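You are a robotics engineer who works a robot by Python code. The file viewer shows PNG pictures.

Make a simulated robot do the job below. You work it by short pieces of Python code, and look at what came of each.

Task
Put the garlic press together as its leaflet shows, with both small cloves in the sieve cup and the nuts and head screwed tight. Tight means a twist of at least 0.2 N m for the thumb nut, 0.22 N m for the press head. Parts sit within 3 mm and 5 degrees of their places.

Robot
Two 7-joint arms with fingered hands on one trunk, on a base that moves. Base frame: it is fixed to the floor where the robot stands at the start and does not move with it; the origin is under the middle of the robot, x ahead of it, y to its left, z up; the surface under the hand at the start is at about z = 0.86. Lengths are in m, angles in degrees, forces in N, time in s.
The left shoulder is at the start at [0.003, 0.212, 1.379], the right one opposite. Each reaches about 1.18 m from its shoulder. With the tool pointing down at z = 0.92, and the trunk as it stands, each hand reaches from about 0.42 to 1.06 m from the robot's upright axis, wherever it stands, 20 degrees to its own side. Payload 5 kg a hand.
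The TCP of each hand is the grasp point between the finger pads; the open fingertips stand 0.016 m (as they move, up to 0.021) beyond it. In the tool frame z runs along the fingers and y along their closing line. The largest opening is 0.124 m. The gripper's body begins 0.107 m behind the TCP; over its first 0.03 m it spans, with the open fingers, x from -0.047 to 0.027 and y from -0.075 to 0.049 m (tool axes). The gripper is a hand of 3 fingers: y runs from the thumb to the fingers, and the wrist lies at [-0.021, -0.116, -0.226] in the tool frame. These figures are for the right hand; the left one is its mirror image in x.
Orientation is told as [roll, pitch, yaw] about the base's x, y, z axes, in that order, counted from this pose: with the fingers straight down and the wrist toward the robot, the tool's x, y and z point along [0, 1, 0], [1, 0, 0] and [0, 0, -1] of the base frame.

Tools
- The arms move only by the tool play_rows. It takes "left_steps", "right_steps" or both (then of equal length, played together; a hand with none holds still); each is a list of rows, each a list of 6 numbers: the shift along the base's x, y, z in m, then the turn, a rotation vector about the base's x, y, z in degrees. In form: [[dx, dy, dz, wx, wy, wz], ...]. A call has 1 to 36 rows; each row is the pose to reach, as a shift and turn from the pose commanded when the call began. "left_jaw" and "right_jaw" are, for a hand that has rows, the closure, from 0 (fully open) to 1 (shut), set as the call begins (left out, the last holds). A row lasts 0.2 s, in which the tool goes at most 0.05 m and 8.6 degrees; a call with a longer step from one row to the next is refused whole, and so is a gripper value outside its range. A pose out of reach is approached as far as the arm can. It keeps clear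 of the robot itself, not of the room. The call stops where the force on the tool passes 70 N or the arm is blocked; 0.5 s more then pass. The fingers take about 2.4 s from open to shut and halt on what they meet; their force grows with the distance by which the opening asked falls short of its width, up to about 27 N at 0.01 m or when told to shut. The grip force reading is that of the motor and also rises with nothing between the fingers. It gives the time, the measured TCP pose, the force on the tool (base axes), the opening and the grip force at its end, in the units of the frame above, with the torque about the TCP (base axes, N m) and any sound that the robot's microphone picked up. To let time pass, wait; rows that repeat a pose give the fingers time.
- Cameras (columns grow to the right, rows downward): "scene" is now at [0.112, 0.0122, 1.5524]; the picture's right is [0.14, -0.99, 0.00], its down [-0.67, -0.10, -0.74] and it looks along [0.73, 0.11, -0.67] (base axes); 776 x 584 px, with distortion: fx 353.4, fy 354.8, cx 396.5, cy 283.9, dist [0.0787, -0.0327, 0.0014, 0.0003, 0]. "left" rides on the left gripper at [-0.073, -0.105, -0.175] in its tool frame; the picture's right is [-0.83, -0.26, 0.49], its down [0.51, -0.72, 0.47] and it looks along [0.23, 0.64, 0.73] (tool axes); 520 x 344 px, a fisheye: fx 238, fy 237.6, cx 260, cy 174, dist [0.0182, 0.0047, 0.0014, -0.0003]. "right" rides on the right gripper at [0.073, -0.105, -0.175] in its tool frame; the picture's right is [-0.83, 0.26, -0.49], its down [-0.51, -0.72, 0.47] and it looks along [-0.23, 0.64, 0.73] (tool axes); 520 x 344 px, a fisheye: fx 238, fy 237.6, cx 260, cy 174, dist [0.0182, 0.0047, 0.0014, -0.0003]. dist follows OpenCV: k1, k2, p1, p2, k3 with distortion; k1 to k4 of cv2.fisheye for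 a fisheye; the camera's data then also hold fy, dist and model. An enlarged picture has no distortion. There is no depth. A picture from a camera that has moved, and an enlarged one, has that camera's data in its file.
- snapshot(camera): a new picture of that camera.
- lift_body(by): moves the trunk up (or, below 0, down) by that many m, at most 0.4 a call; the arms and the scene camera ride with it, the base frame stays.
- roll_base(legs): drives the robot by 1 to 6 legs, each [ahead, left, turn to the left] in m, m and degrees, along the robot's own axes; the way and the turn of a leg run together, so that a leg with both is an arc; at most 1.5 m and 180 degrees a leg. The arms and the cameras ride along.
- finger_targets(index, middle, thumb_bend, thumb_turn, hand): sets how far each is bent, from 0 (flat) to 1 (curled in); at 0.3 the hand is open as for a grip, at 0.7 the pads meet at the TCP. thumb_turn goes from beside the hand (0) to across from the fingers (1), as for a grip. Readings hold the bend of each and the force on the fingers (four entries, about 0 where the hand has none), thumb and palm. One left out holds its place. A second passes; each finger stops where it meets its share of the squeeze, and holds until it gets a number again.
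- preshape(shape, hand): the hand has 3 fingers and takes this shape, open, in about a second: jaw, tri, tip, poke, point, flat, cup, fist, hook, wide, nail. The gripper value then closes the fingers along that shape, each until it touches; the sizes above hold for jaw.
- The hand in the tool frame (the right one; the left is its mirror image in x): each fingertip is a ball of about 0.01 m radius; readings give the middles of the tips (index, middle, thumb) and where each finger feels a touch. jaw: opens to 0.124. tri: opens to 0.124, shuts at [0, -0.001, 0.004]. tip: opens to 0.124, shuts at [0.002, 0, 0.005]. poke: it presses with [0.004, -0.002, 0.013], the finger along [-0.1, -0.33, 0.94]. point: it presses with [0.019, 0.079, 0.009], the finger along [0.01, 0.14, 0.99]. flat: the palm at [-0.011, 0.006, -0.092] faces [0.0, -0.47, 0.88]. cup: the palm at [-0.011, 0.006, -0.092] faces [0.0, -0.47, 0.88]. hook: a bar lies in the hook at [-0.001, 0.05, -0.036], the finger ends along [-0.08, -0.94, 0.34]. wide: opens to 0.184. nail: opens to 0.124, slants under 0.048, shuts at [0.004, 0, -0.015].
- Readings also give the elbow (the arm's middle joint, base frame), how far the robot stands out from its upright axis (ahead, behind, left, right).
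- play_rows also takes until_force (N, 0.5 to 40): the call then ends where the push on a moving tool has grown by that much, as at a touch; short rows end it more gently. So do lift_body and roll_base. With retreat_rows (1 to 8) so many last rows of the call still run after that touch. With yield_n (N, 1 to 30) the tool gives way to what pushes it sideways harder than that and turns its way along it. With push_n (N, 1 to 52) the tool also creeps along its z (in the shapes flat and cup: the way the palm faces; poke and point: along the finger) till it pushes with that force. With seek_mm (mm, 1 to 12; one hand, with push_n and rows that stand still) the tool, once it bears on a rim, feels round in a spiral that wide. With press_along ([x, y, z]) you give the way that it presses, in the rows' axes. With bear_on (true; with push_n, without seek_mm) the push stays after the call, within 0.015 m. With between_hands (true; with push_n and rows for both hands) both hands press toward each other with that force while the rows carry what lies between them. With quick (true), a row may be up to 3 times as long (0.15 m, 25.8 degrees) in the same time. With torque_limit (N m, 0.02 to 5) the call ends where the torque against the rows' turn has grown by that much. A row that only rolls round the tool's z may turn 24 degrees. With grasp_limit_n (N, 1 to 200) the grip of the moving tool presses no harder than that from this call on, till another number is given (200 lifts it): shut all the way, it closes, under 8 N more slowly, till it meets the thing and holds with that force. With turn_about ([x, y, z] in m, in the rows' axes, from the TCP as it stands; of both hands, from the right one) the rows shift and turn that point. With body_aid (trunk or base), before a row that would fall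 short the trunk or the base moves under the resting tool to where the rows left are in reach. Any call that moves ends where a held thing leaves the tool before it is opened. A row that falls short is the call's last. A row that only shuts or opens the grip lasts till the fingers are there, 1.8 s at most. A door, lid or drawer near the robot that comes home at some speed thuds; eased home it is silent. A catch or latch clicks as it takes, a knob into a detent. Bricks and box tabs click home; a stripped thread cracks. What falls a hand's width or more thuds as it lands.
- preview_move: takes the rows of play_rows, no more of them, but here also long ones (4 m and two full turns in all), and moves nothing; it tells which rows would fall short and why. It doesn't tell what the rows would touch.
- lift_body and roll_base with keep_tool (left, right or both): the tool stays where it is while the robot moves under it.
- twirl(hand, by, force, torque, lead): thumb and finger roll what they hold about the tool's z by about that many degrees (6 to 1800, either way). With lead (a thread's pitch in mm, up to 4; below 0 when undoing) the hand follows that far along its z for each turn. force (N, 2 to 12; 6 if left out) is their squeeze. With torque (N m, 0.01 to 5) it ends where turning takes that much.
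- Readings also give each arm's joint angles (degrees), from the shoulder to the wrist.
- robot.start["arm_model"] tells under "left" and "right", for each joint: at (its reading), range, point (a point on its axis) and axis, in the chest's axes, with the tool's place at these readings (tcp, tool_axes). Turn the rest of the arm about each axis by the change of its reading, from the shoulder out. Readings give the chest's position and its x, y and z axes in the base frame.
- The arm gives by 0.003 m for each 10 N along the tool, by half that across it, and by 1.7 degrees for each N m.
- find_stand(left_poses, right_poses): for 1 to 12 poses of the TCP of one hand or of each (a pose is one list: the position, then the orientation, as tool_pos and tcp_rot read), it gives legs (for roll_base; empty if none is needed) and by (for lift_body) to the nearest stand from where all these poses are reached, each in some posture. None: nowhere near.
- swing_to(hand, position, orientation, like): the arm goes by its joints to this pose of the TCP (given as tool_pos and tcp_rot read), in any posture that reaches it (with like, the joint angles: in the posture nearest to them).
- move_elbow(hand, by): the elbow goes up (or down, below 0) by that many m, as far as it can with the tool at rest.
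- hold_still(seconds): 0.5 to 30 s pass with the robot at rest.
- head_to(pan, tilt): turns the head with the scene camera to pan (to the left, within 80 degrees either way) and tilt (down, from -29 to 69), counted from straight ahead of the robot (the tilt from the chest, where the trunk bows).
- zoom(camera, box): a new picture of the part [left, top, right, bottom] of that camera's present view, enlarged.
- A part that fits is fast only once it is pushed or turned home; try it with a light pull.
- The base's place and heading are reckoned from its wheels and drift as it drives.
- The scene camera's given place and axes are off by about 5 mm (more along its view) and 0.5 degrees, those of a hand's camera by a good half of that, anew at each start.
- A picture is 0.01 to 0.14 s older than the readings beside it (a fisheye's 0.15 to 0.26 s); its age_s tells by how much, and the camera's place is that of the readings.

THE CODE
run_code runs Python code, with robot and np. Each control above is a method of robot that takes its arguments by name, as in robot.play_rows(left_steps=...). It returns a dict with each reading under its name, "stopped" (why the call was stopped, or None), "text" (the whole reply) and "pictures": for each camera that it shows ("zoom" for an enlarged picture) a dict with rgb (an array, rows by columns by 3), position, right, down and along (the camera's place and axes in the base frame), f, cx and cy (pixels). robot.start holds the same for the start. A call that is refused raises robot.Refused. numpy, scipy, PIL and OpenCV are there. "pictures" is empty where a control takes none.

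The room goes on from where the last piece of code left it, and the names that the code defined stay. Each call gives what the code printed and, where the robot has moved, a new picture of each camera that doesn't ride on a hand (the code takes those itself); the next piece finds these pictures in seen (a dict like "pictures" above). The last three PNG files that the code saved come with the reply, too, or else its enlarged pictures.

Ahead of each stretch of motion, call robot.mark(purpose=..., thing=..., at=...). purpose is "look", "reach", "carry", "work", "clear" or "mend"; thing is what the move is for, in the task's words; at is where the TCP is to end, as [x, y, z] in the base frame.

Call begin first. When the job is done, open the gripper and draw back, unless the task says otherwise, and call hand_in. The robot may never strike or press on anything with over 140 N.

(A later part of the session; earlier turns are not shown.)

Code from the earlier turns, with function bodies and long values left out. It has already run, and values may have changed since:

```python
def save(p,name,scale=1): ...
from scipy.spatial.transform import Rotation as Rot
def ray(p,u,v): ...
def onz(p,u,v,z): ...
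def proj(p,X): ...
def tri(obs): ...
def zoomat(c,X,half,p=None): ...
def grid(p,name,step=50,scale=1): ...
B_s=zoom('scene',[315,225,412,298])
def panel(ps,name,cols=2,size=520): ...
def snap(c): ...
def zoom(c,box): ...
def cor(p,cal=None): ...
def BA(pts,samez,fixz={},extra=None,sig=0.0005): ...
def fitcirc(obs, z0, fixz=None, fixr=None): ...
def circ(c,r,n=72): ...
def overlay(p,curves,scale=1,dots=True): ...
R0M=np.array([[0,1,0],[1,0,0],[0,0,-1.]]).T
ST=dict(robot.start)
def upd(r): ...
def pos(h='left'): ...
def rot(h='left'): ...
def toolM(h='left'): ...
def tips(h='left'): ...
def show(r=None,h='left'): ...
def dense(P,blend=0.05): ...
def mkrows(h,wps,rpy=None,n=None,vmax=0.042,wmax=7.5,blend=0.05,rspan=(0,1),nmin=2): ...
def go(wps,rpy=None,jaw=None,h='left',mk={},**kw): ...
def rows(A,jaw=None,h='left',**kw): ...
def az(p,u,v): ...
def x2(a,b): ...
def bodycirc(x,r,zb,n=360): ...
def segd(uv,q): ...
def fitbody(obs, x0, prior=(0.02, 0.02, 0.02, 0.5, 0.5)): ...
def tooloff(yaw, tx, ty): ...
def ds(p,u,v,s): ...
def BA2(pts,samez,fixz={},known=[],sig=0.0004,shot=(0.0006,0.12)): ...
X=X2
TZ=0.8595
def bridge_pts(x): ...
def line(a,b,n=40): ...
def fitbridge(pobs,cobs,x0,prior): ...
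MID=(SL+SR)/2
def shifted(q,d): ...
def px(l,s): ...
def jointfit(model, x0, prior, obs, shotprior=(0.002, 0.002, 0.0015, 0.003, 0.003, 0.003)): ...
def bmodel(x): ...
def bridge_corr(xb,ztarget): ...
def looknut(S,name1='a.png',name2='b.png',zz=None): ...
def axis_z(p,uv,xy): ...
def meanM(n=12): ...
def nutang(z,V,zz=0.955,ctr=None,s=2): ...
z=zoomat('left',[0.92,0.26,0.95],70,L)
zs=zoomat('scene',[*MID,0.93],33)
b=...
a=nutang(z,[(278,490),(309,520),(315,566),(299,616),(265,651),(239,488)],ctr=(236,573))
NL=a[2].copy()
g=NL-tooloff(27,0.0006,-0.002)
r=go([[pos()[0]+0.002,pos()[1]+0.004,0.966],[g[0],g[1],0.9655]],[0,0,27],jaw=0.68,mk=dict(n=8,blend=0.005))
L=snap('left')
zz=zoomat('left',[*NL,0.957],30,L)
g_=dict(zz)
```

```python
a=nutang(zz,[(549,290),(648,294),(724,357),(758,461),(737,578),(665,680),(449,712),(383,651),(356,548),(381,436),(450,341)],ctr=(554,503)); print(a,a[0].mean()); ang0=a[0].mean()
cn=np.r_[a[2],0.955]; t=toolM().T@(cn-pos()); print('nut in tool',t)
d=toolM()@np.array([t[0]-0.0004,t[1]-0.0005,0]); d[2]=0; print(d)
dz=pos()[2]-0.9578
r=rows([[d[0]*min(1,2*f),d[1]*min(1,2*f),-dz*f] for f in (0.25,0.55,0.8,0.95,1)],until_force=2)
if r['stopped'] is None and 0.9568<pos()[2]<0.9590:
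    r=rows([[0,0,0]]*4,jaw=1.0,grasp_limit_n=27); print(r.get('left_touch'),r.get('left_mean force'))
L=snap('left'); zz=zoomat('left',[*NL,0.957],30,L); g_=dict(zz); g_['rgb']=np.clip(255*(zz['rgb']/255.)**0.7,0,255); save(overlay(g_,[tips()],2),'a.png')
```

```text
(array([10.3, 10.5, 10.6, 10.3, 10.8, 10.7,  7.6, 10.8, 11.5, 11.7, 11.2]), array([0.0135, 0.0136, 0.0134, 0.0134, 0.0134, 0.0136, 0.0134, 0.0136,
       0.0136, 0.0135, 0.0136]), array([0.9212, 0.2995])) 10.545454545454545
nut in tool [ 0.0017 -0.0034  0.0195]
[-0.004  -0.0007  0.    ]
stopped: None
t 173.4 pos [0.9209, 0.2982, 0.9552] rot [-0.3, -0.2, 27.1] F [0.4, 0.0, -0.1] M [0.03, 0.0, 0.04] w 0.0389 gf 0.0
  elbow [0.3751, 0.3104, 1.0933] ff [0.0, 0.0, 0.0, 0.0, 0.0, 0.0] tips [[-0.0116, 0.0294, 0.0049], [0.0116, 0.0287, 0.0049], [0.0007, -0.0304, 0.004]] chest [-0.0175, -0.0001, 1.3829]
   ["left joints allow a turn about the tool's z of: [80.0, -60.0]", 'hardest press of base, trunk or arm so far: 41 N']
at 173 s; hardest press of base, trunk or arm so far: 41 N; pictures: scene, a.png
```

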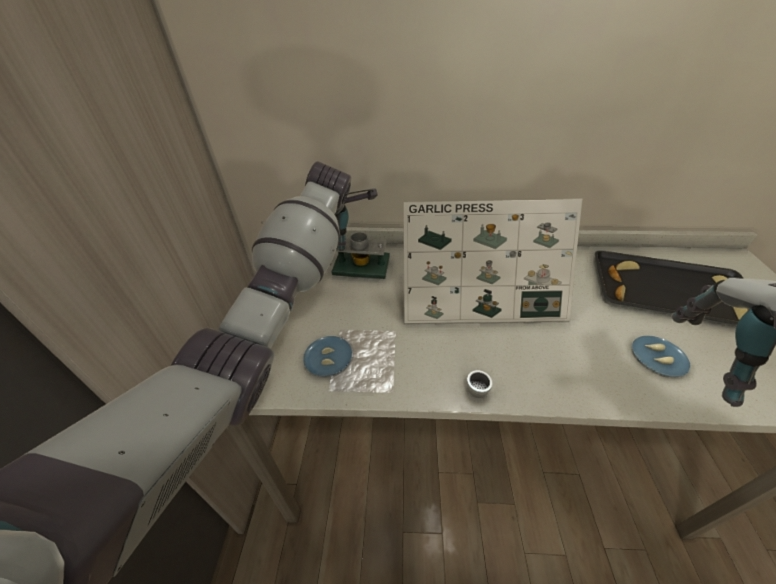

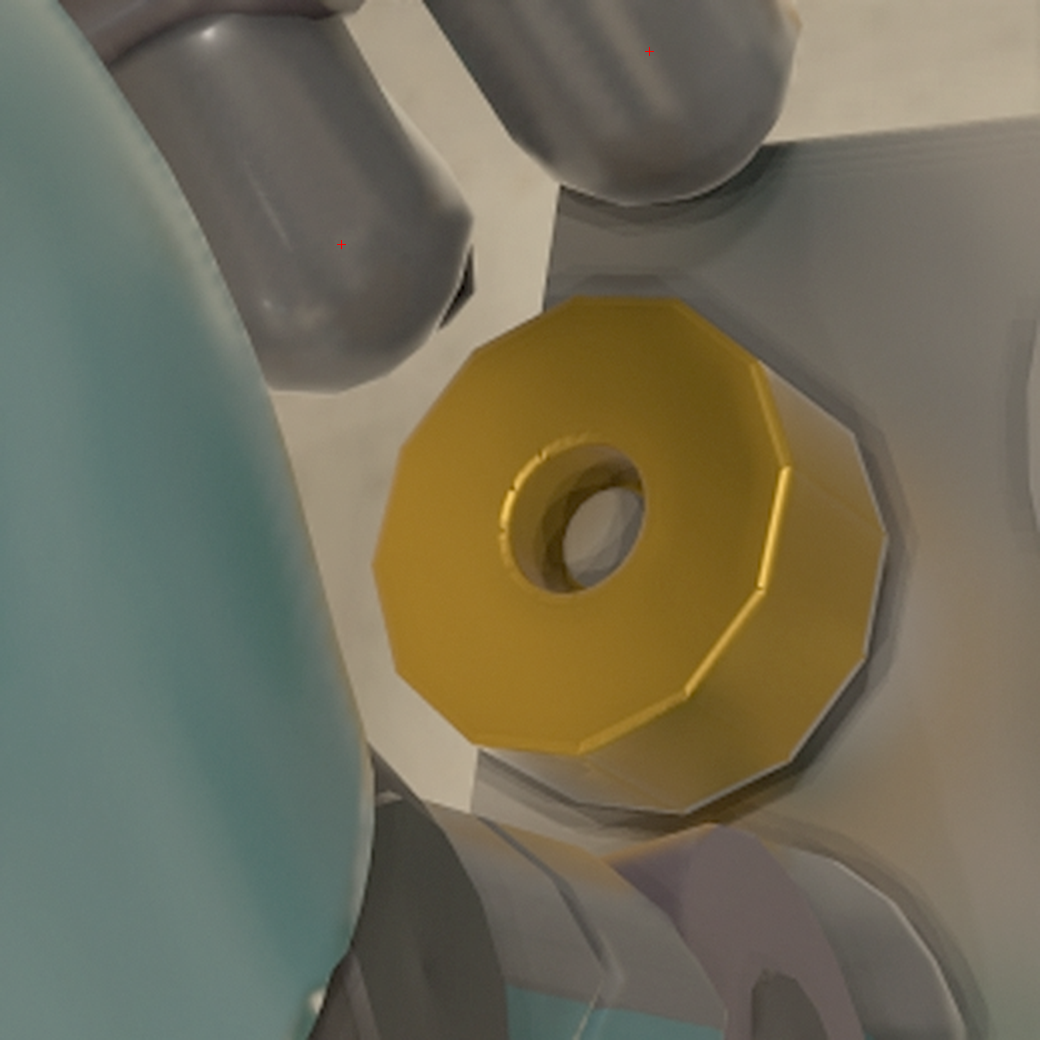

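```python
a=nutang(zz,[(574,296),(678,298),(757,362),(788,468),(765,590),(688,695),(580,752),(477,744),(397,672),(373,567),(400,452),(474,350)],ctr=(577,520)); print(a,a[0].mean()); ang0=a[0].mean()
cn=np.r_[a[2],0.955]; t=toolM().T@(cn-pos()); print('nut in tool',t)
d=toolM()@np.array([t[0]-0.0004,t[1]-0.0005,0]); d[2]=0; print(d)
r=rows([[d[0],d[1],0.0022]])
if r['stopped'] is None and 0.9567<pos()[2]<0.9587:
    r=rows([[0,0,0]]*4,jaw=1.0,grasp_limit_n=27); print(r.get('left_touch'),r.get('left_mean force'))
L=snap('left'); zz=zoomat('left',[*NL,0.957],30,L); g_=dict(zz); g_['rgb']=np.clip(255*(zz['rgb']/255.)**0.7,0,255); save(overlay(g_,[tips()],2),'a.png')
```

```text
(array([10.7, 11. , 10.9, 11.3, 11.5, 11.2, 10.7, 11.5,  9.6, 10.5, 11. ,
       10.2]), array([0.0136, 0.0136, 0.0134, 0.0132, 0.0132, 0.0131, 0.0132, 0.0132,
       0.0133, 0.0134, 0.0134, 0.0136]), array([0.9214, 0.2984])) 10.841666666666667
nut in tool [-0.0001  0.0005  0.0002]
[ 0.0003 -0.0004  0.    ]
stopped: None
t 173.9 pos [0.9218, 0.2994, 0.9575] rot [-0.3, -0.2, 27.1] F [-0.1, -0.6, 1.3] M [-0.06, -0.01, 0.03] w 0.0389 gf 0.1
  elbow [0.3751, 0.3104, 1.0933] ff [0.0, 0.1, 0.0, 0.0, 0.0, 0.0] tips [[-0.0116, 0.0294, 0.0049], [0.0116, 0.0287, 0.0049], [0.0007, -0.0304, 0.004]] chest [-0.0176, -0.0001, 1.3829]
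   ["left joints allow a turn about the tool's z of: [80.0, -60.0]", 'hardest press of base, trunk or arm so far: 41 N']
stopped: None
t 176.0 pos [0.9204, 0.299, 0.9567] rot [-0.3, -0.2, 27.2] F [-0.4, 0.9, 0.1] M [0.01, -0.02, 0.02] w 0.017 gf 18.5
  elbow [0.3732, 0.3076, 1.0937] ff [10.4, 8.9, 0.0, 0.1, 17.9, 0.0] tips [[-0.0133, 0.0158, 0.0045], [0.0124, 0.0165, 0.0039], [0.0004, -0.0206, 0.0028]] chest [-0.0174, 0.0002, 1.3829]
   ["left joints allow a turn about the tool's z of: [80.0, -60.0]", 'hardest press of base, trunk or arm so far: 41 N']
[[-0.0105, 0.0096, 0.0049], [0.0091, 0.0094, 0.0036], [-0.0001, -0.013, 0.0027]] [0.32, 0.67, 0.15]
at 176 s; hardest press of base, trunk or arm so far: 41 N; pictures: scene, a.png
```

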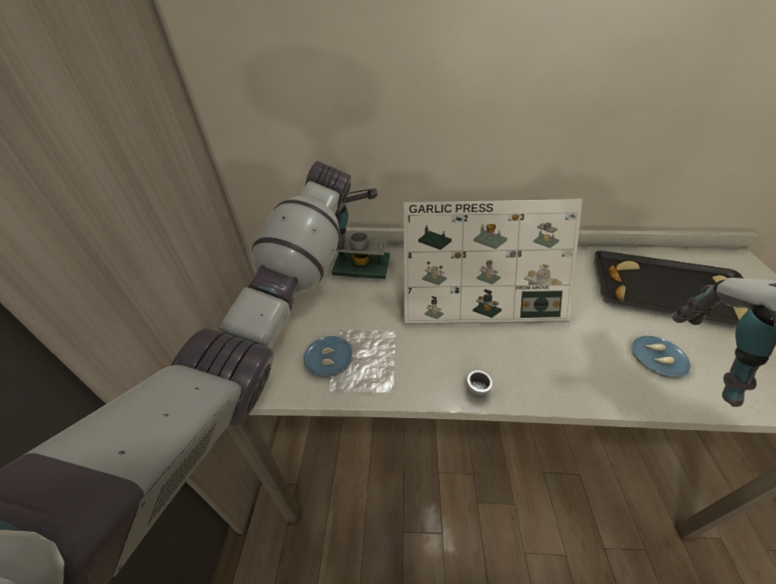

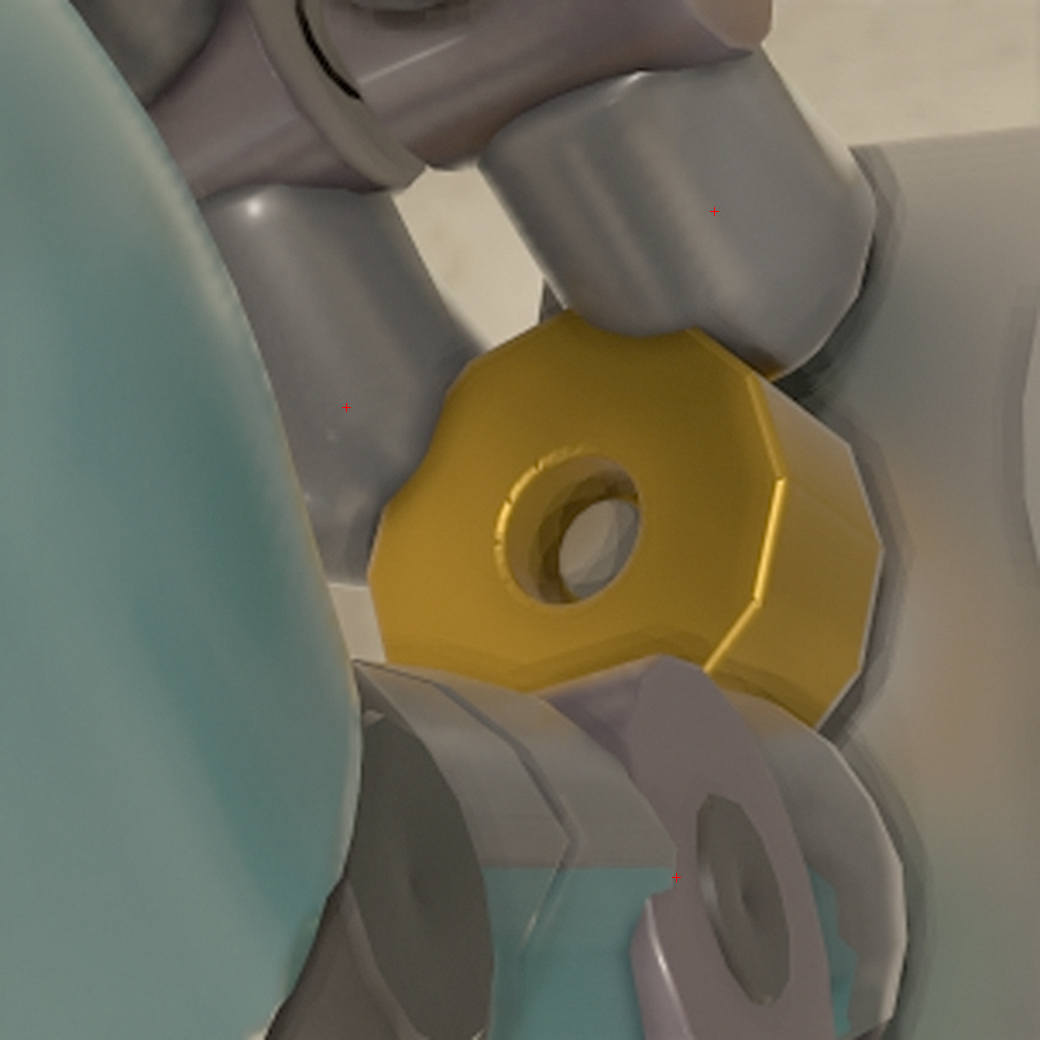

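```python
robot.mark(purpose='work',thing='thumb nut',at=pos().tolist())
def nutpic(N,name='a.png'):
    L=snap('left'); zz=zoomat('left',[*N,0.957],30,L); g_=dict(zz); g_['rgb']=np.clip(255*(zz['rgb']/255.)**0.7,0,255); save(overlay(g_,[tips()],2),name); return zz
r=rows([[0,0,0,0,0,-2*k] for k in range(1,8)],torque_limit=0.3); print(r.get('left_touch'))
zz=nutpic(NL)
```

```text
stopped: None
t 177.6 pos [0.9203, 0.2991, 0.957] rot [0.0, -0.2, 13.3] F [-3.2, 2.6, 0.6] M [0.02, 0.01, 0.04] w 0.0145 gf 27.1
  elbow [0.3696, 0.3246, 1.0941] ff [12.1, 13.7, 0.0, 0.0, 22.9, 0.0] tips [[-0.013, 0.0175, 0.0057], [0.0125, 0.0151, 0.0038], [-0.0017, -0.0198, 0.0025]] chest [-0.0179, 0.0005, 1.3829]
   ["left joints allow a turn about the tool's z of: [70.0, -70.0]", 'hardest press of base, trunk or arm so far: 41 N']
[[-0.0074, 0.0118, 0.0048], [0.0093, 0.0089, 0.0043], [-0.0026, -0.0123, 0.0028]]
at 178 s; hardest press of base, trunk or arm so far: 41 N; pictures: scene, a.png
```

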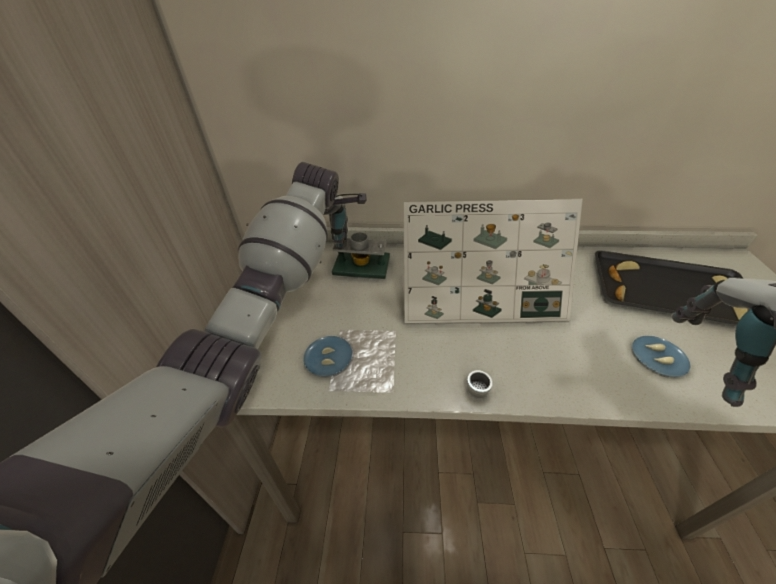

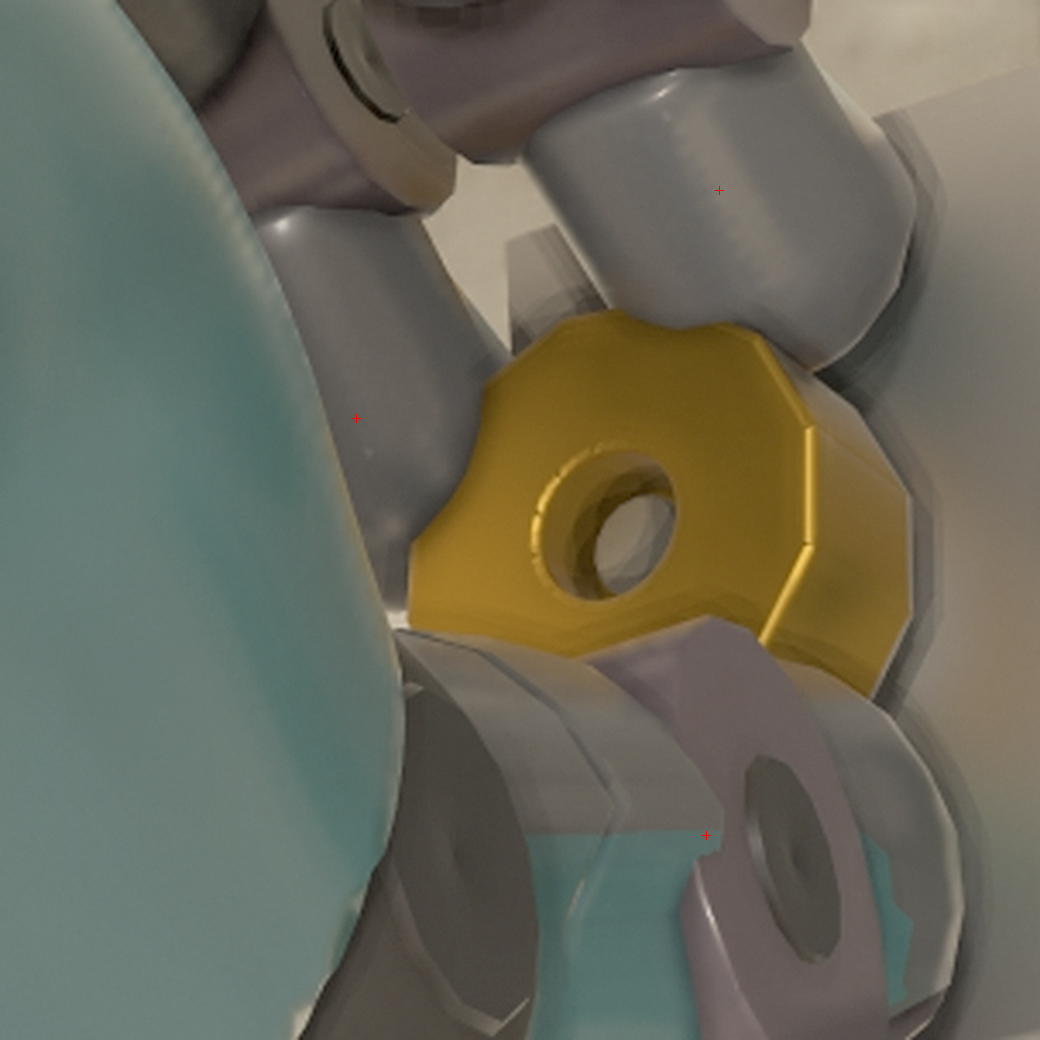

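```python
for i in range(3):
    r=rows([[0,0,0,0,0,-2*k] for k in range(1,4)],torque_limit=0.25); print(r.get('left_touch'))
    if r['stopped'] or ST['left_moment'][2]>0.27 or np.linalg.norm(ST['left_contact_force'])>7: break
zz=nutpic(NL)
```

```text
stopped: None
t 178.5 pos [0.9201, 0.2988, 0.9569] rot [-0.2, -0.1, 7.4] F [-2.4, 2.1, 0.4] M [-0.01, -0.08, 0.06] w 0.0146 gf 27.2
  elbow [0.3702, 0.3317, 1.0981] ff [15.4, 18.0, 0.1, 0.0, 25.4, 0.1] tips [[-0.0122, 0.0177, 0.0042], [0.0125, 0.0151, 0.0038], [-0.0029, -0.0187, 0.0026]] chest [-0.0175, 0.0005, 1.3829]
   ["left joints allow a turn about the tool's z of: [60.0, -80.0]", 'hardest press of base, trunk or arm so far: 41 N']
[[-0.007, 0.0122, 0.0047], [0.01, 0.0105, 0.0038], [-0.0026, -0.0102, 0.0026]]
stopped: None
t 179.4 pos [0.9203, 0.2993, 0.9568] rot [0.0, -0.1, 1.2] F [-1.3, 2.4, 0.8] M [-0.02, -0.01, 0.21] w 0.0143 gf 26.8
  elbow [0.3686, 0.3382, 1.0987] ff [14.9, 16.9, 0.0, 0.1, 24.5, 0.0] tips [[-0.0122, 0.0177, 0.0042], [0.0137, 0.0134, 0.0046], [-0.0029, -0.0187, 0.0026]] chest [-0.0176, 0.0004, 1.3829]
   ["left joints allow a turn about the tool's z of: [60.0, -90.0]", 'hardest press of base, trunk or arm so far: 41 N']
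[[-0.0067, 0.0117, 0.0056], [0.009, 0.0092, 0.0044], [-0.0027, -0.0113, 0.0023]]
stopped: None
t 180.4 pos [0.9203, 0.2995, 0.9568] rot [0.0, -0.2, -4.5] F [-0.4, 3.0, 1.2] M [0.02, -0.02, 0.26] w 0.0141 gf 26.9
  elbow [0.3693, 0.3423, 1.1029] ff [15.0, 18.9, 0.0, 0.0, 24.7, 0.1] tips [[-0.0122, 0.0177, 0.0042], [0.0151, 0.013, 0.0045], [-0.0029, -0.0187, 0.0026]] chest [-0.0176, 0.0005, 1.3829]
   ["left joints allow a turn about the tool's z of: [50.0, -90.0]", 'hardest press of base, trunk or arm so far: 41 N']
[[-0.0077, 0.0121, 0.0057], [0.0096, 0.0089, 0.0042], [-0.0022, -0.0112, 0.0033]]
at 180 s; hardest press of base, trunk or arm so far: 41 N; pictures: scene, a.png
```

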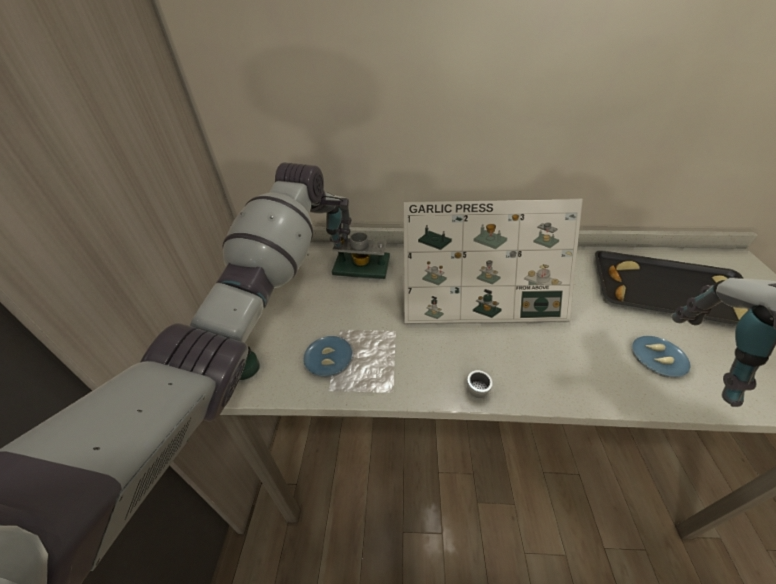

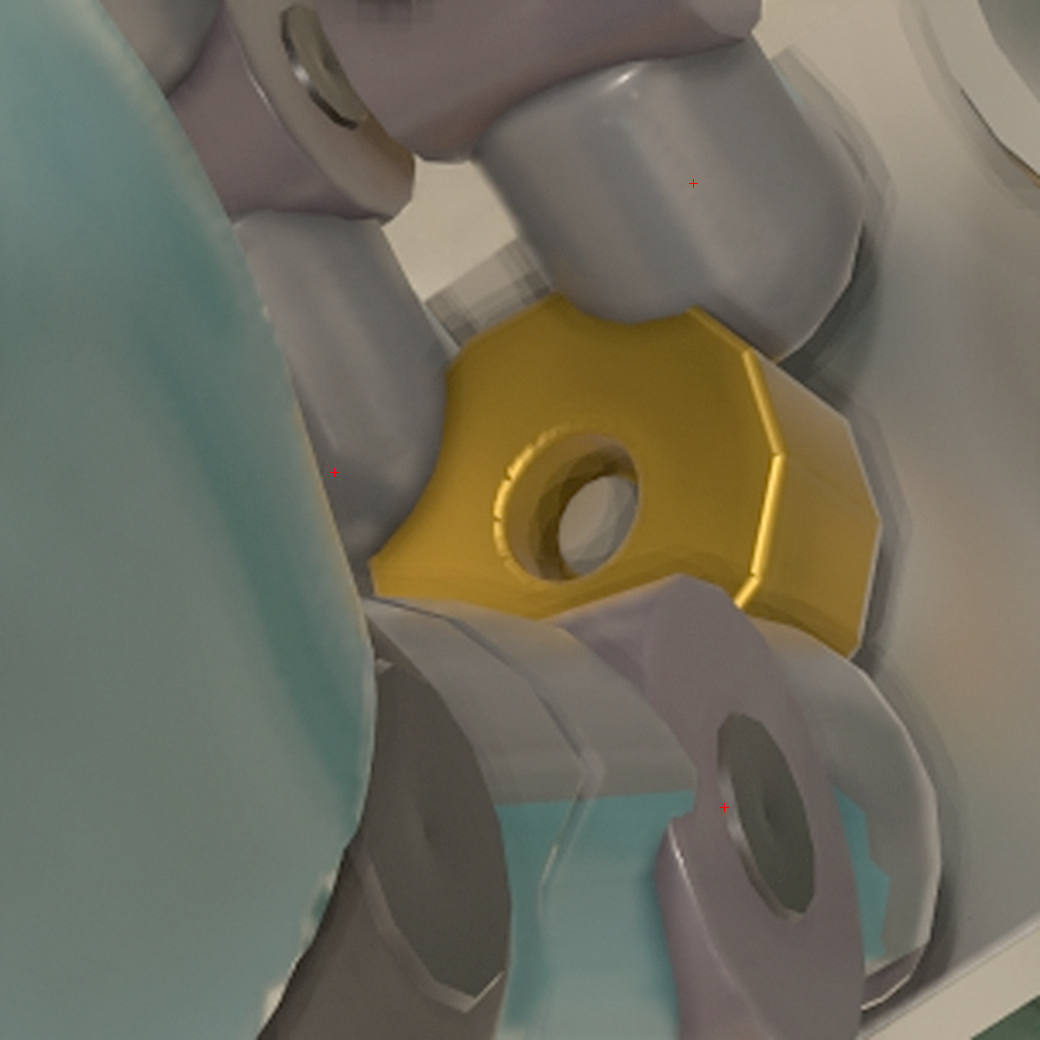

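```python
print(nutang(zz,[(748,352),(778,455),(755,578),(370,560)],ctr=(568,503)))
r=rows([[0,0,0,0,0,-2],[0,0,0,0,0,-4]],torque_limit=0.12); print(r.get('left_touch'))
r=upd(robot.hold_still(seconds=0.5)); show(r); print([l for l in r['text'].splitlines() if 'mean' in l])
zz=nutpic(NL)
```

```text
(array([ 7.5,  8.4,  8.5, 11.5]), array([0.0133, 0.0133, 0.0134, 0.0132]), array([0.922 , 0.2996]))
stopped: None
t 181.1 pos [0.9211, 0.3006, 0.9566] rot [0.1, -0.3, -8.4] F [-1.5, 4.5, 0.0] M [0.02, -0.04, 0.3] w 0.014 gf 27.3
  elbow [0.3695, 0.3474, 1.1068] ff [16.1, 21.5, 0.0, 0.1, 26.4, 0.0] tips [[-0.0122, 0.0177, 0.0042], [0.0132, 0.0137, 0.0041], [-0.0023, -0.0193, 0.0028]] chest [-0.0174, 0.0015, 1.3822]
   ["left joints allow a turn about the tool's z of: [50.0, -100.0]", 'hardest press of base, trunk or arm so far: 41 N']
[[-0.0071, 0.012, 0.0048], [0.0084, 0.0097, 0.0047], [-0.0011, -0.0116, 0.003]]
stopped: None
t 181.6 pos [0.9211, 0.3006, 0.9566] rot [0.1, -0.3, -8.4] F [-1.0, 5.3, 0.2] M [-0.02, -0.05, 0.36] w 0.0139 gf 27.2
  elbow [0.3695, 0.3474, 1.1068] ff [16.2, 22.3, 0.0, 0.0, 26.9, 0.0] tips [[-0.0122, 0.0177, 0.0042], [0.0132, 0.0137, 0.0041], [-0.0013, -0.0193, 0.0031]] chest [-0.0174, 0.0014, 1.3822]
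   ['hardest press of base, trunk or arm so far: 41 N']
['left_mean force: [-0.97, 5.17, 0.05]', 'right_mean force: [-0.02, -0.29, -0.02]']
at 182 s; hardest press of base, trunk or arm so far: 41 N; pictures: scene, a.png
```

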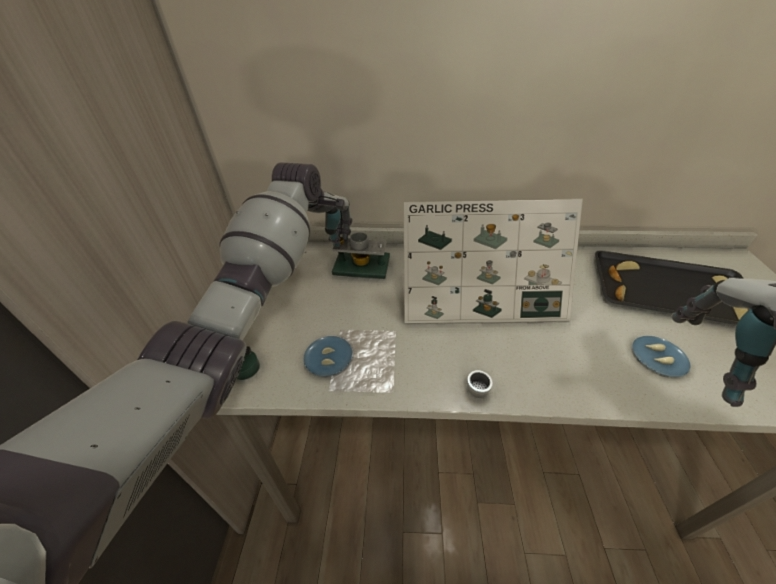

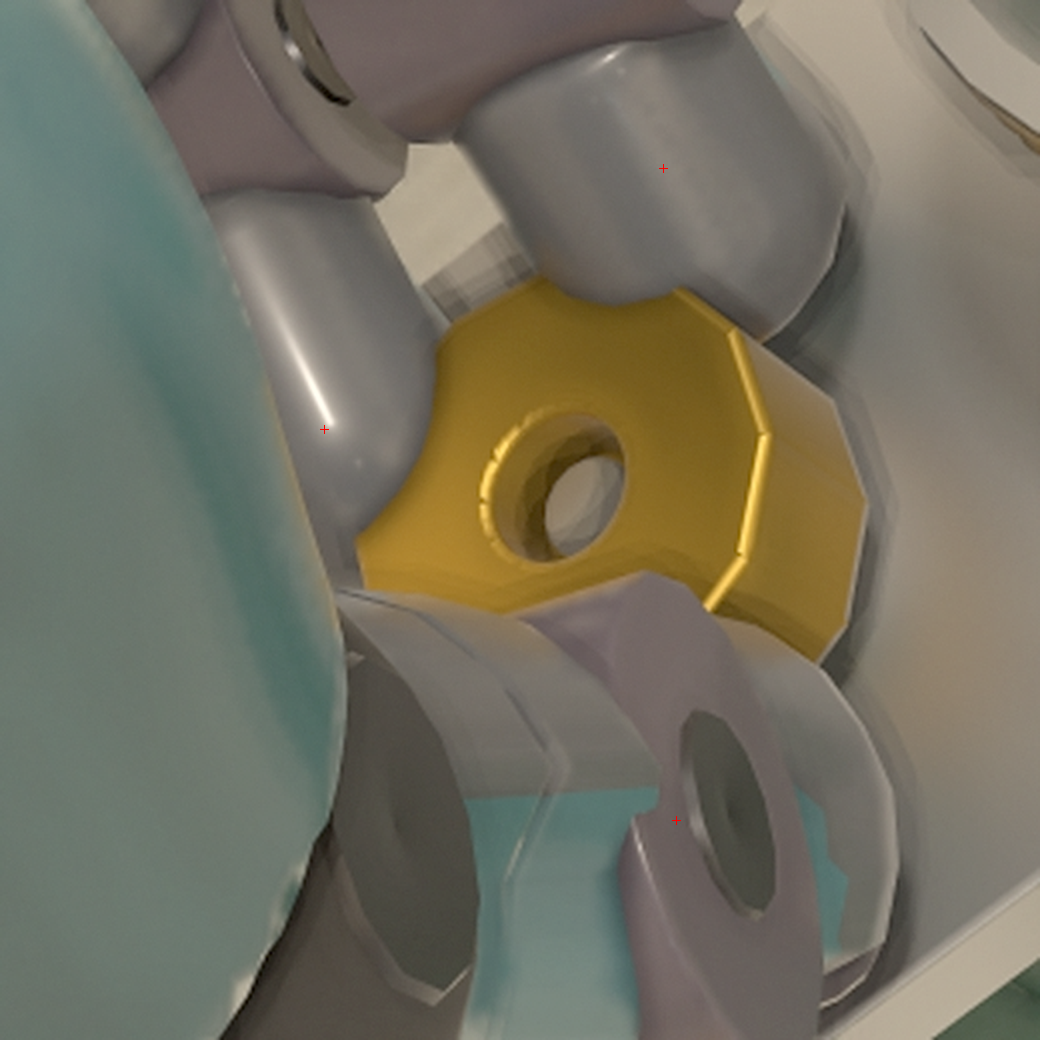

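```python
zb=zoom('scene',[255,215,335,275]); save(zb,'a.png',1.5)
def pose_far(alpha,tau):
    psi=7-alpha; ax=np.array([-np.sin(np.radians(7)),np.cos(np.radians(7)),0])
    Rr=Rot.from_rotvec(-np.radians(tau)*ax)*Rot.from_euler('z',psi,degrees=True); return Rr
NF=X['nutfar'][:2].copy()
for al,ta_ in [(80,12),(72,12),(75,18)]:
    Rr=pose_far(al,ta_); P=[*NF,0.877]; e=Rr.as_euler('xyz',degrees=True)
    print(al,ta_,e,'wrist',np.array(P)+Rr.as_matrix()@R0M@np.array([0.021,-0.149,-0.27]))
    print(robot.find_stand(left_poses=[[*P,*e],[P[0],P[1],0.99,*e]])['text'])
    rv=(Rr*rot().inv()).as_rotvec(degrees=True)
    print(robot.preview_move(left_steps=[[*(np.array(P)-pos()),*rv]])['text'][:400])
```

```text
80 12 [ 11.8229  -2.069  -73.2143] wrist [0.9354 0.3989 1.14  ]
legs: [[0.15, 0.0, 0.0]]
by: -0.2
left hand would fall short: row 1 (row 1: the arm is stretched; short by 0.058 m and 30.0 degrees; the last pose is in reach with the trunk moved by -0.1 m; with body_aid the robot looks for a place from which the rows are in reach)
left fingertips at the last pose, as now bent (base frame): [[1.009, 0.235, 0.871], [1.032, 0.245, 0.877], [1.009, 0.272, 0.874]]
72 12 [ 11.4285  -3.6837 -65.3687] wrist [0.9154 0.3942 1.1357]
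legs: [[0.15, 0.0, 0.0]]
by: -0.2
left hand would fall short: row 1 (row 1: the arm is stretched; short by 0.052 m and 22.0 degrees; the last pose is in reach with the trunk moved by -0.1 m; with body_aid the robot looks for a place from which the rows are in reach)
left fingertips at the last pose, as now bent (base frame): [[1.012, 0.234, 0.872], [1.033, 0.247, 0.878], [1.007, 0.271, 0.874]]
75 18 [ 17.4244  -4.5874 -68.7033] wrist [0.8962 0.3931 1.1281]
legs: [[0.15, 0.075, 0.0]]
by: -0.1
left hand would fall short: row 1 (row 1: the arm is stretched; short by 0.044 m and 20.0 degrees; the last pose is in reach with the trunk moved by -0.2 m; with body_aid the robot looks for a place from which the rows are in reach)
left fingertips at the last pose, as now bent (base frame): [[1.012, 0.234, 0.871], [1.032, 0.246, 0.879], [1.008, 0.272, 0.874]]
at 182 s; hardest press of base, trunk or arm so far: 41 N; pictures: scene, a.png
```

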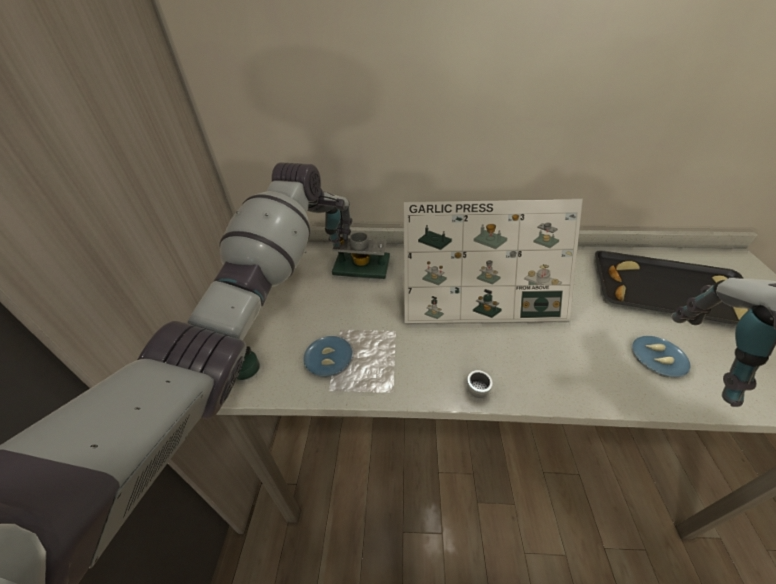

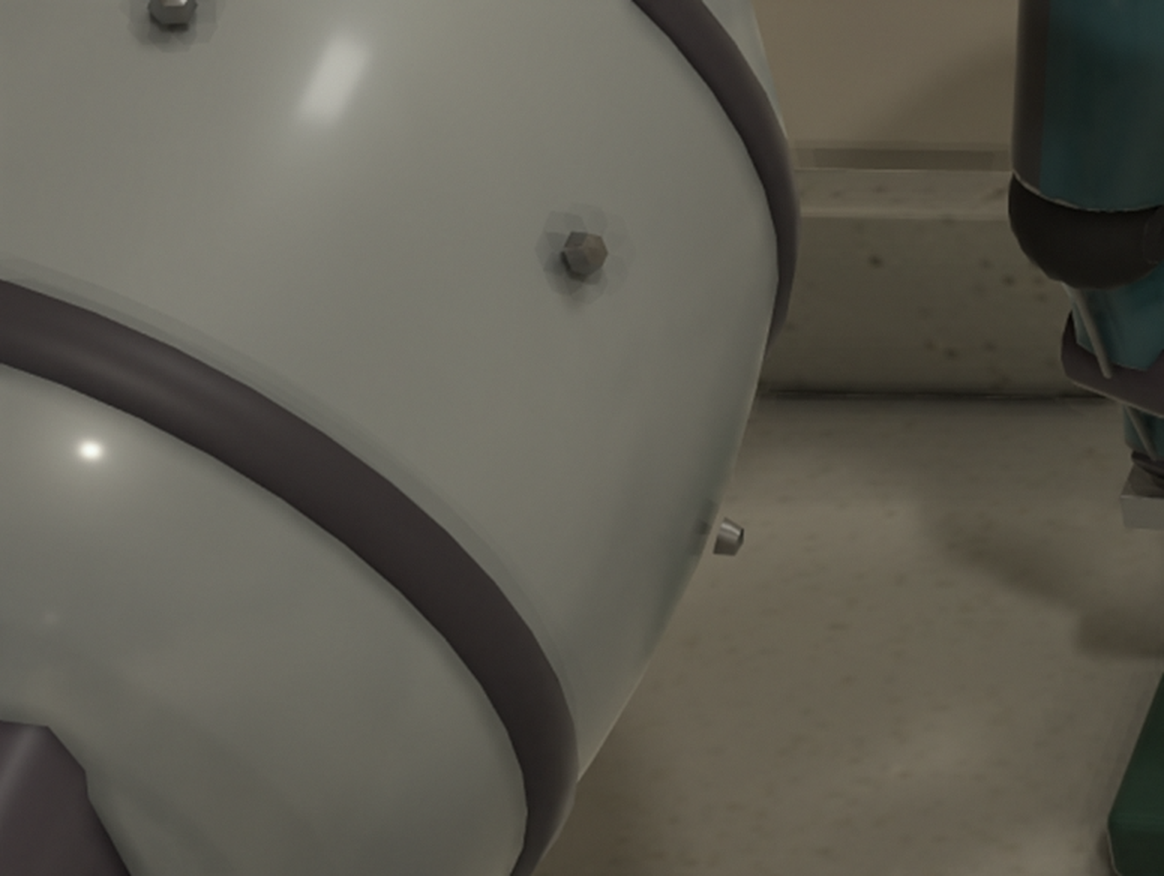

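```python
nW=np.array([np.cos(np.radians(6.9)),np.sin(np.radians(6.9)),0])
q=cor(B_s)
for foot,tf,tb in [((10,138),(10,42),(10,16)),((480,145),(480,50),(480,24)),((700,148),(700,54),(700,27))]:
    F=onz(q,*foot,TZ); o,d=ray(q,*tf); T=o+d*((F-o)@nW)/(d@nW); Bk=onz(q,*tb,T[2])
    print(F,'dist from nut',(F[:2]-NF)@nW[:2],'height',T[2]-TZ,'thick',(Bk-T)@nW)
print(ST['chest position'],ST['chest axes'])
```

```text
[1.0247 0.4138 0.8595] dist from nut 0.028943026571418368 height 0.047434993862962016 thick 0.018748280708728096
[1.0479 0.2203 0.8595] dist from nut 0.028717282944062828 height 0.04680369169360765 thick 0.018676735943842417
[1.0589 0.1301 0.8595] dist from nut 0.028805140709686358 height 0.04625674438661265 thick 0.019372530578513007
[-0.0174, 0.0014, 1.3822] [[0.9933, 0.0, -0.1153], [-0.0001, 1.0, -0.0006], [0.1153, 0.0006, 0.9933]]
at 182 s; hardest press of base, trunk or arm so far: 41 N; pictures: none, as the robot has not moved
```

```python
robot.mark(purpose='clear',thing='thumb nut',at=[0.93,0.295,1.01])
r=rows([[0,-0.0005,0.0003,0,0,2],[0,-0.001,0.0006,0,0,5],[0,-0.001,0.001,0,0,5]],jaw=0.68)
p=pos()
if ST['left_grip_width']>0.032:
    r=go([[p[0],p[1],0.995],[0.925,0.29,1.015]],[4,0,-25],mk=dict(vmax=0.025,blend=0.015,rspan=(0.45,1)))
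    if r['stopped'] is None and pos()[2]>1.0:
        robot.mark(purpose='reach',thing='thumb nut',at=[*NF,0.877])
        r=upd(robot.preshape(shape='tip',hand='left')); show(r)
        r=upd(robot.lift_body(by=-0.13,keep_tool='both')); show(r); show(None,'right'); print(ST['chest axes'],ST['stands out'])
        Rr=Rot.from_euler('xyz',[12,0,-66],degrees=True); rv=(Rr*rot().inv()).as_rotvec(degrees=True)
        print(robot.preview_move(left_steps=[[*(np.array([*NF,zz_])-pos()),*rv] for zz_ in (1.0,0.94,0.875)])['text'][:500])
L=snap('left'); save(L,'a.png',2)
```

```text
stopped: None
t 183.6 pos [0.9219, 0.2976, 0.9584] rot [0.1, -0.3, -3.9] F [1.2, -0.1, -1.3] M [0.02, -0.02, -0.01] w 0.0401 gf 0.0
  elbow [0.3718, 0.3426, 1.1002] ff [0.0, 0.1, 0.0, 0.1, 0.0, 0.1] tips [[-0.0125, 0.0291, 0.0049], [0.0128, 0.0304, 0.0053], [-0.0003, -0.0305, 0.0034]] chest [-0.0174, -0.0002, 1.3821]
   ["left joints allow a turn about the tool's z of: [50.0, -90.0]", 'hardest press of base, trunk or arm so far: 41 N']
stopped: None
t 186.2 pos [0.9263, 0.2903, 1.0162] rot [3.6, 0.1, -24.9] F [-0.2, 0.3, -0.8] M [-0.02, 0.03, -0.02] w 0.0401 gf 0.1
  elbow [0.3929, 0.3556, 1.1417] ff [0.0, 0.1, 0.0, 0.0, 0.1, 0.0] tips [[-0.0125, 0.0291, 0.0049], [0.0128, 0.0304, 0.0053], [-0.0003, -0.0305, 0.0034]] chest [-0.0175, -0.0003, 1.3821]
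   ["left joints allow a turn about the tool's z of: [40.0, -120.0]", 'hardest press of base, trunk or arm so far: 41 N']
stopped: None
t 187.1 pos [0.9264, 0.29, 1.0163] rot [3.6, 0.1, -24.9] F [0.4, -0.2, -0.2] M [-0.02, 0.05, -0.04] w 0.1143 gf 0.1
  elbow [0.3962, 0.3551, 1.1387] ff [0.1, 0.0, 0.0, 0.0, 0.0, 0.0] tips [[-0.0001, 0.0689, 0.0044], [0.013, -0.0043, -0.0515], [0.0002, -0.0712, 0.0019]] chest [-0.0174, -0.0003, 1.3821]
   ['hardest press of base, trunk or arm so far: 41 N']
stopped: None
t 189.9 pos [0.924, 0.2879, 1.0144] rot [3.8, 0.0, -25.0] F [-0.8, -0.1, 0.2] M [0.02, 0.0, -0.01] w 0.119 gf 0.1
  elbow [0.4518, 0.3837, 1.0043] ff [0.0, 0.0, 0.0, 0.0, 0.1, 0.1] tips [[-0.0009, 0.0666, 0.0041], [0.0127, -0.0046, -0.0558], [-0.0002, -0.0715, 0.0025]] chest [0.0547, -0.0006, 1.2497]
   ['hardest press of base, trunk or arm so far: 41 N']
t 189.9 pos [0.5193, -0.4011, 1.1018] rot [0.0, -1.1, 0.0] F [0.1, -0.4, 0.2] M [-0.02, 0.02, -0.01] w 0.1237 gf 0.1
  elbow [0.0364, -0.6678, 1.3813] ff [0.0, 0.0, 0.0, 0.1, 0.0, 0.1] tips [[0.009, 0.071, 0.0039], [-0.0162, 0.0723, 0.0057], [0.0002, -0.0717, 0.0022]] chest [0.0547, -0.0006, 1.2497]
[[0.8898, 0.0, -0.4563], [0.0, 1.0, 0.0], [0.4563, 0.0, 0.8898]] [1.001, 0.26, 0.468, 0.762]
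every row is in reach
left fingertips at the last pose, as now bent (base frame): [[1.043, 0.197, 0.872], [1.015, 0.263, 0.933], [0.987, 0.324, 0.874]]
at 190 s; hardest press of base, trunk or arm so far: 41 N; pictures: scene, a.png
```

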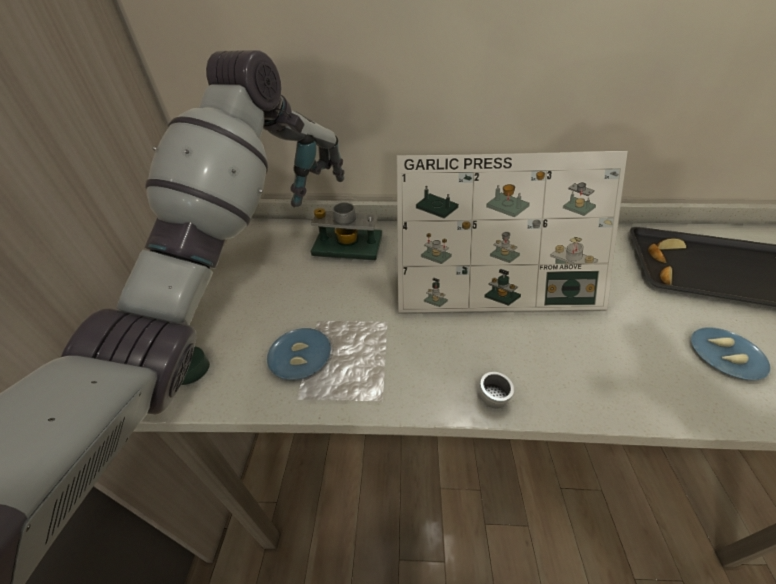

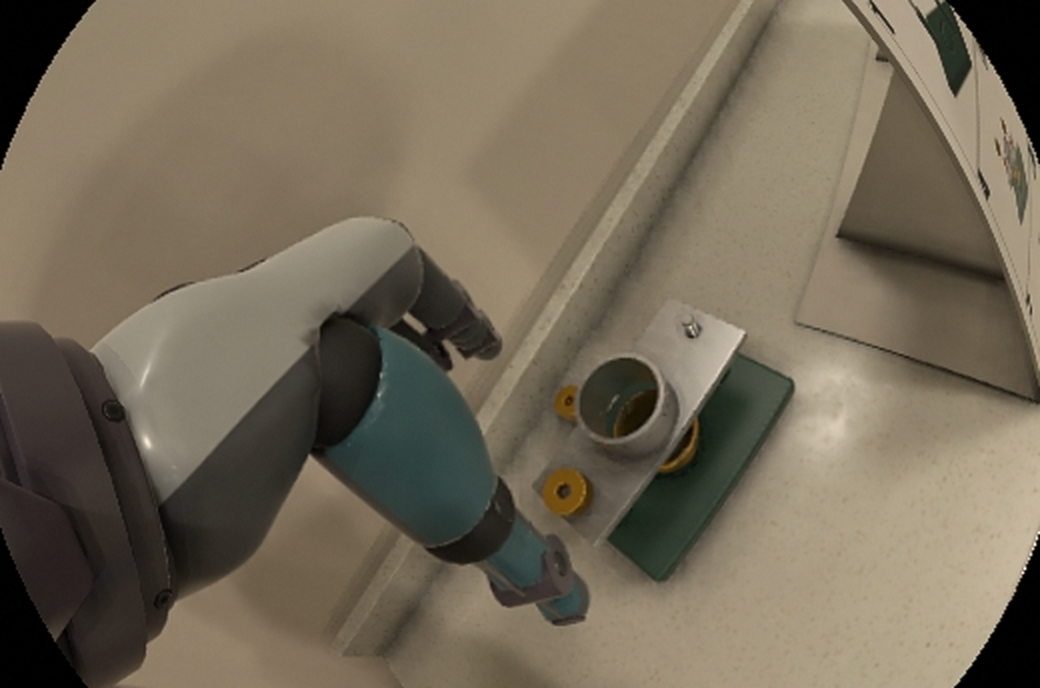

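```python
RPYF=[12,0,-66]; RF=Rot.from_euler('xyz',RPYF,degrees=True); MF=RF.as_matrix()@R0M
ballc=MF@np.array([-0.001,0,0.0045]); gF=NF-ballc[:2]; print(gF,ballc)
r=go([[gF[0]-0.008,gF[1]+0.002,1.015],[gF[0]-0.002,gF[1],0.93]],RPYF,jaw=0.66,mk=dict(vmax=0.022,blend=0.025,rspan=(0,0.5),wmax=6))
print(ST['stands out'])
L=snap('left'); z=zoomat('left',[*NF,0.89],55,L); save(overlay(z,[circ([*NF,0.8754],0.0133,40),tips()],2),'a.png')
zs=zoomat('scene',[0.99,0.27,0.98],70); save(zs,'b.png',1.5)
```

```text
[1.0145 0.2571] [-0.     -0.     -0.0046]
stopped: None
t 194.8 pos [1.0128, 0.2581, 0.9309] rot [11.8, 0.0, -65.8] F [0.5, -0.4, -0.4] M [-0.04, -0.02, -0.02] w 0.04 gf 0.1
  elbow [0.5058, 0.3334, 1.0742] ff [0.0, 0.1, 0.1, 0.1, 0.0, 0.1] tips [[-0.0011, 0.0312, 0.0056], [0.013, -0.0041, -0.0571], [-0.0003, -0.0317, 0.0041]] chest [0.0547, -0.0006, 1.2497]
   ["left joints allow a turn about the tool's z of: [10.0, -170.0]", 'hardest press of base, trunk or arm so far: 41 N']
[1.057, 0.26, 0.45, 0.762]
at 195 s; hardest press of base, trunk or arm so far: 41 N; pictures: scene, a.png, b.png
```

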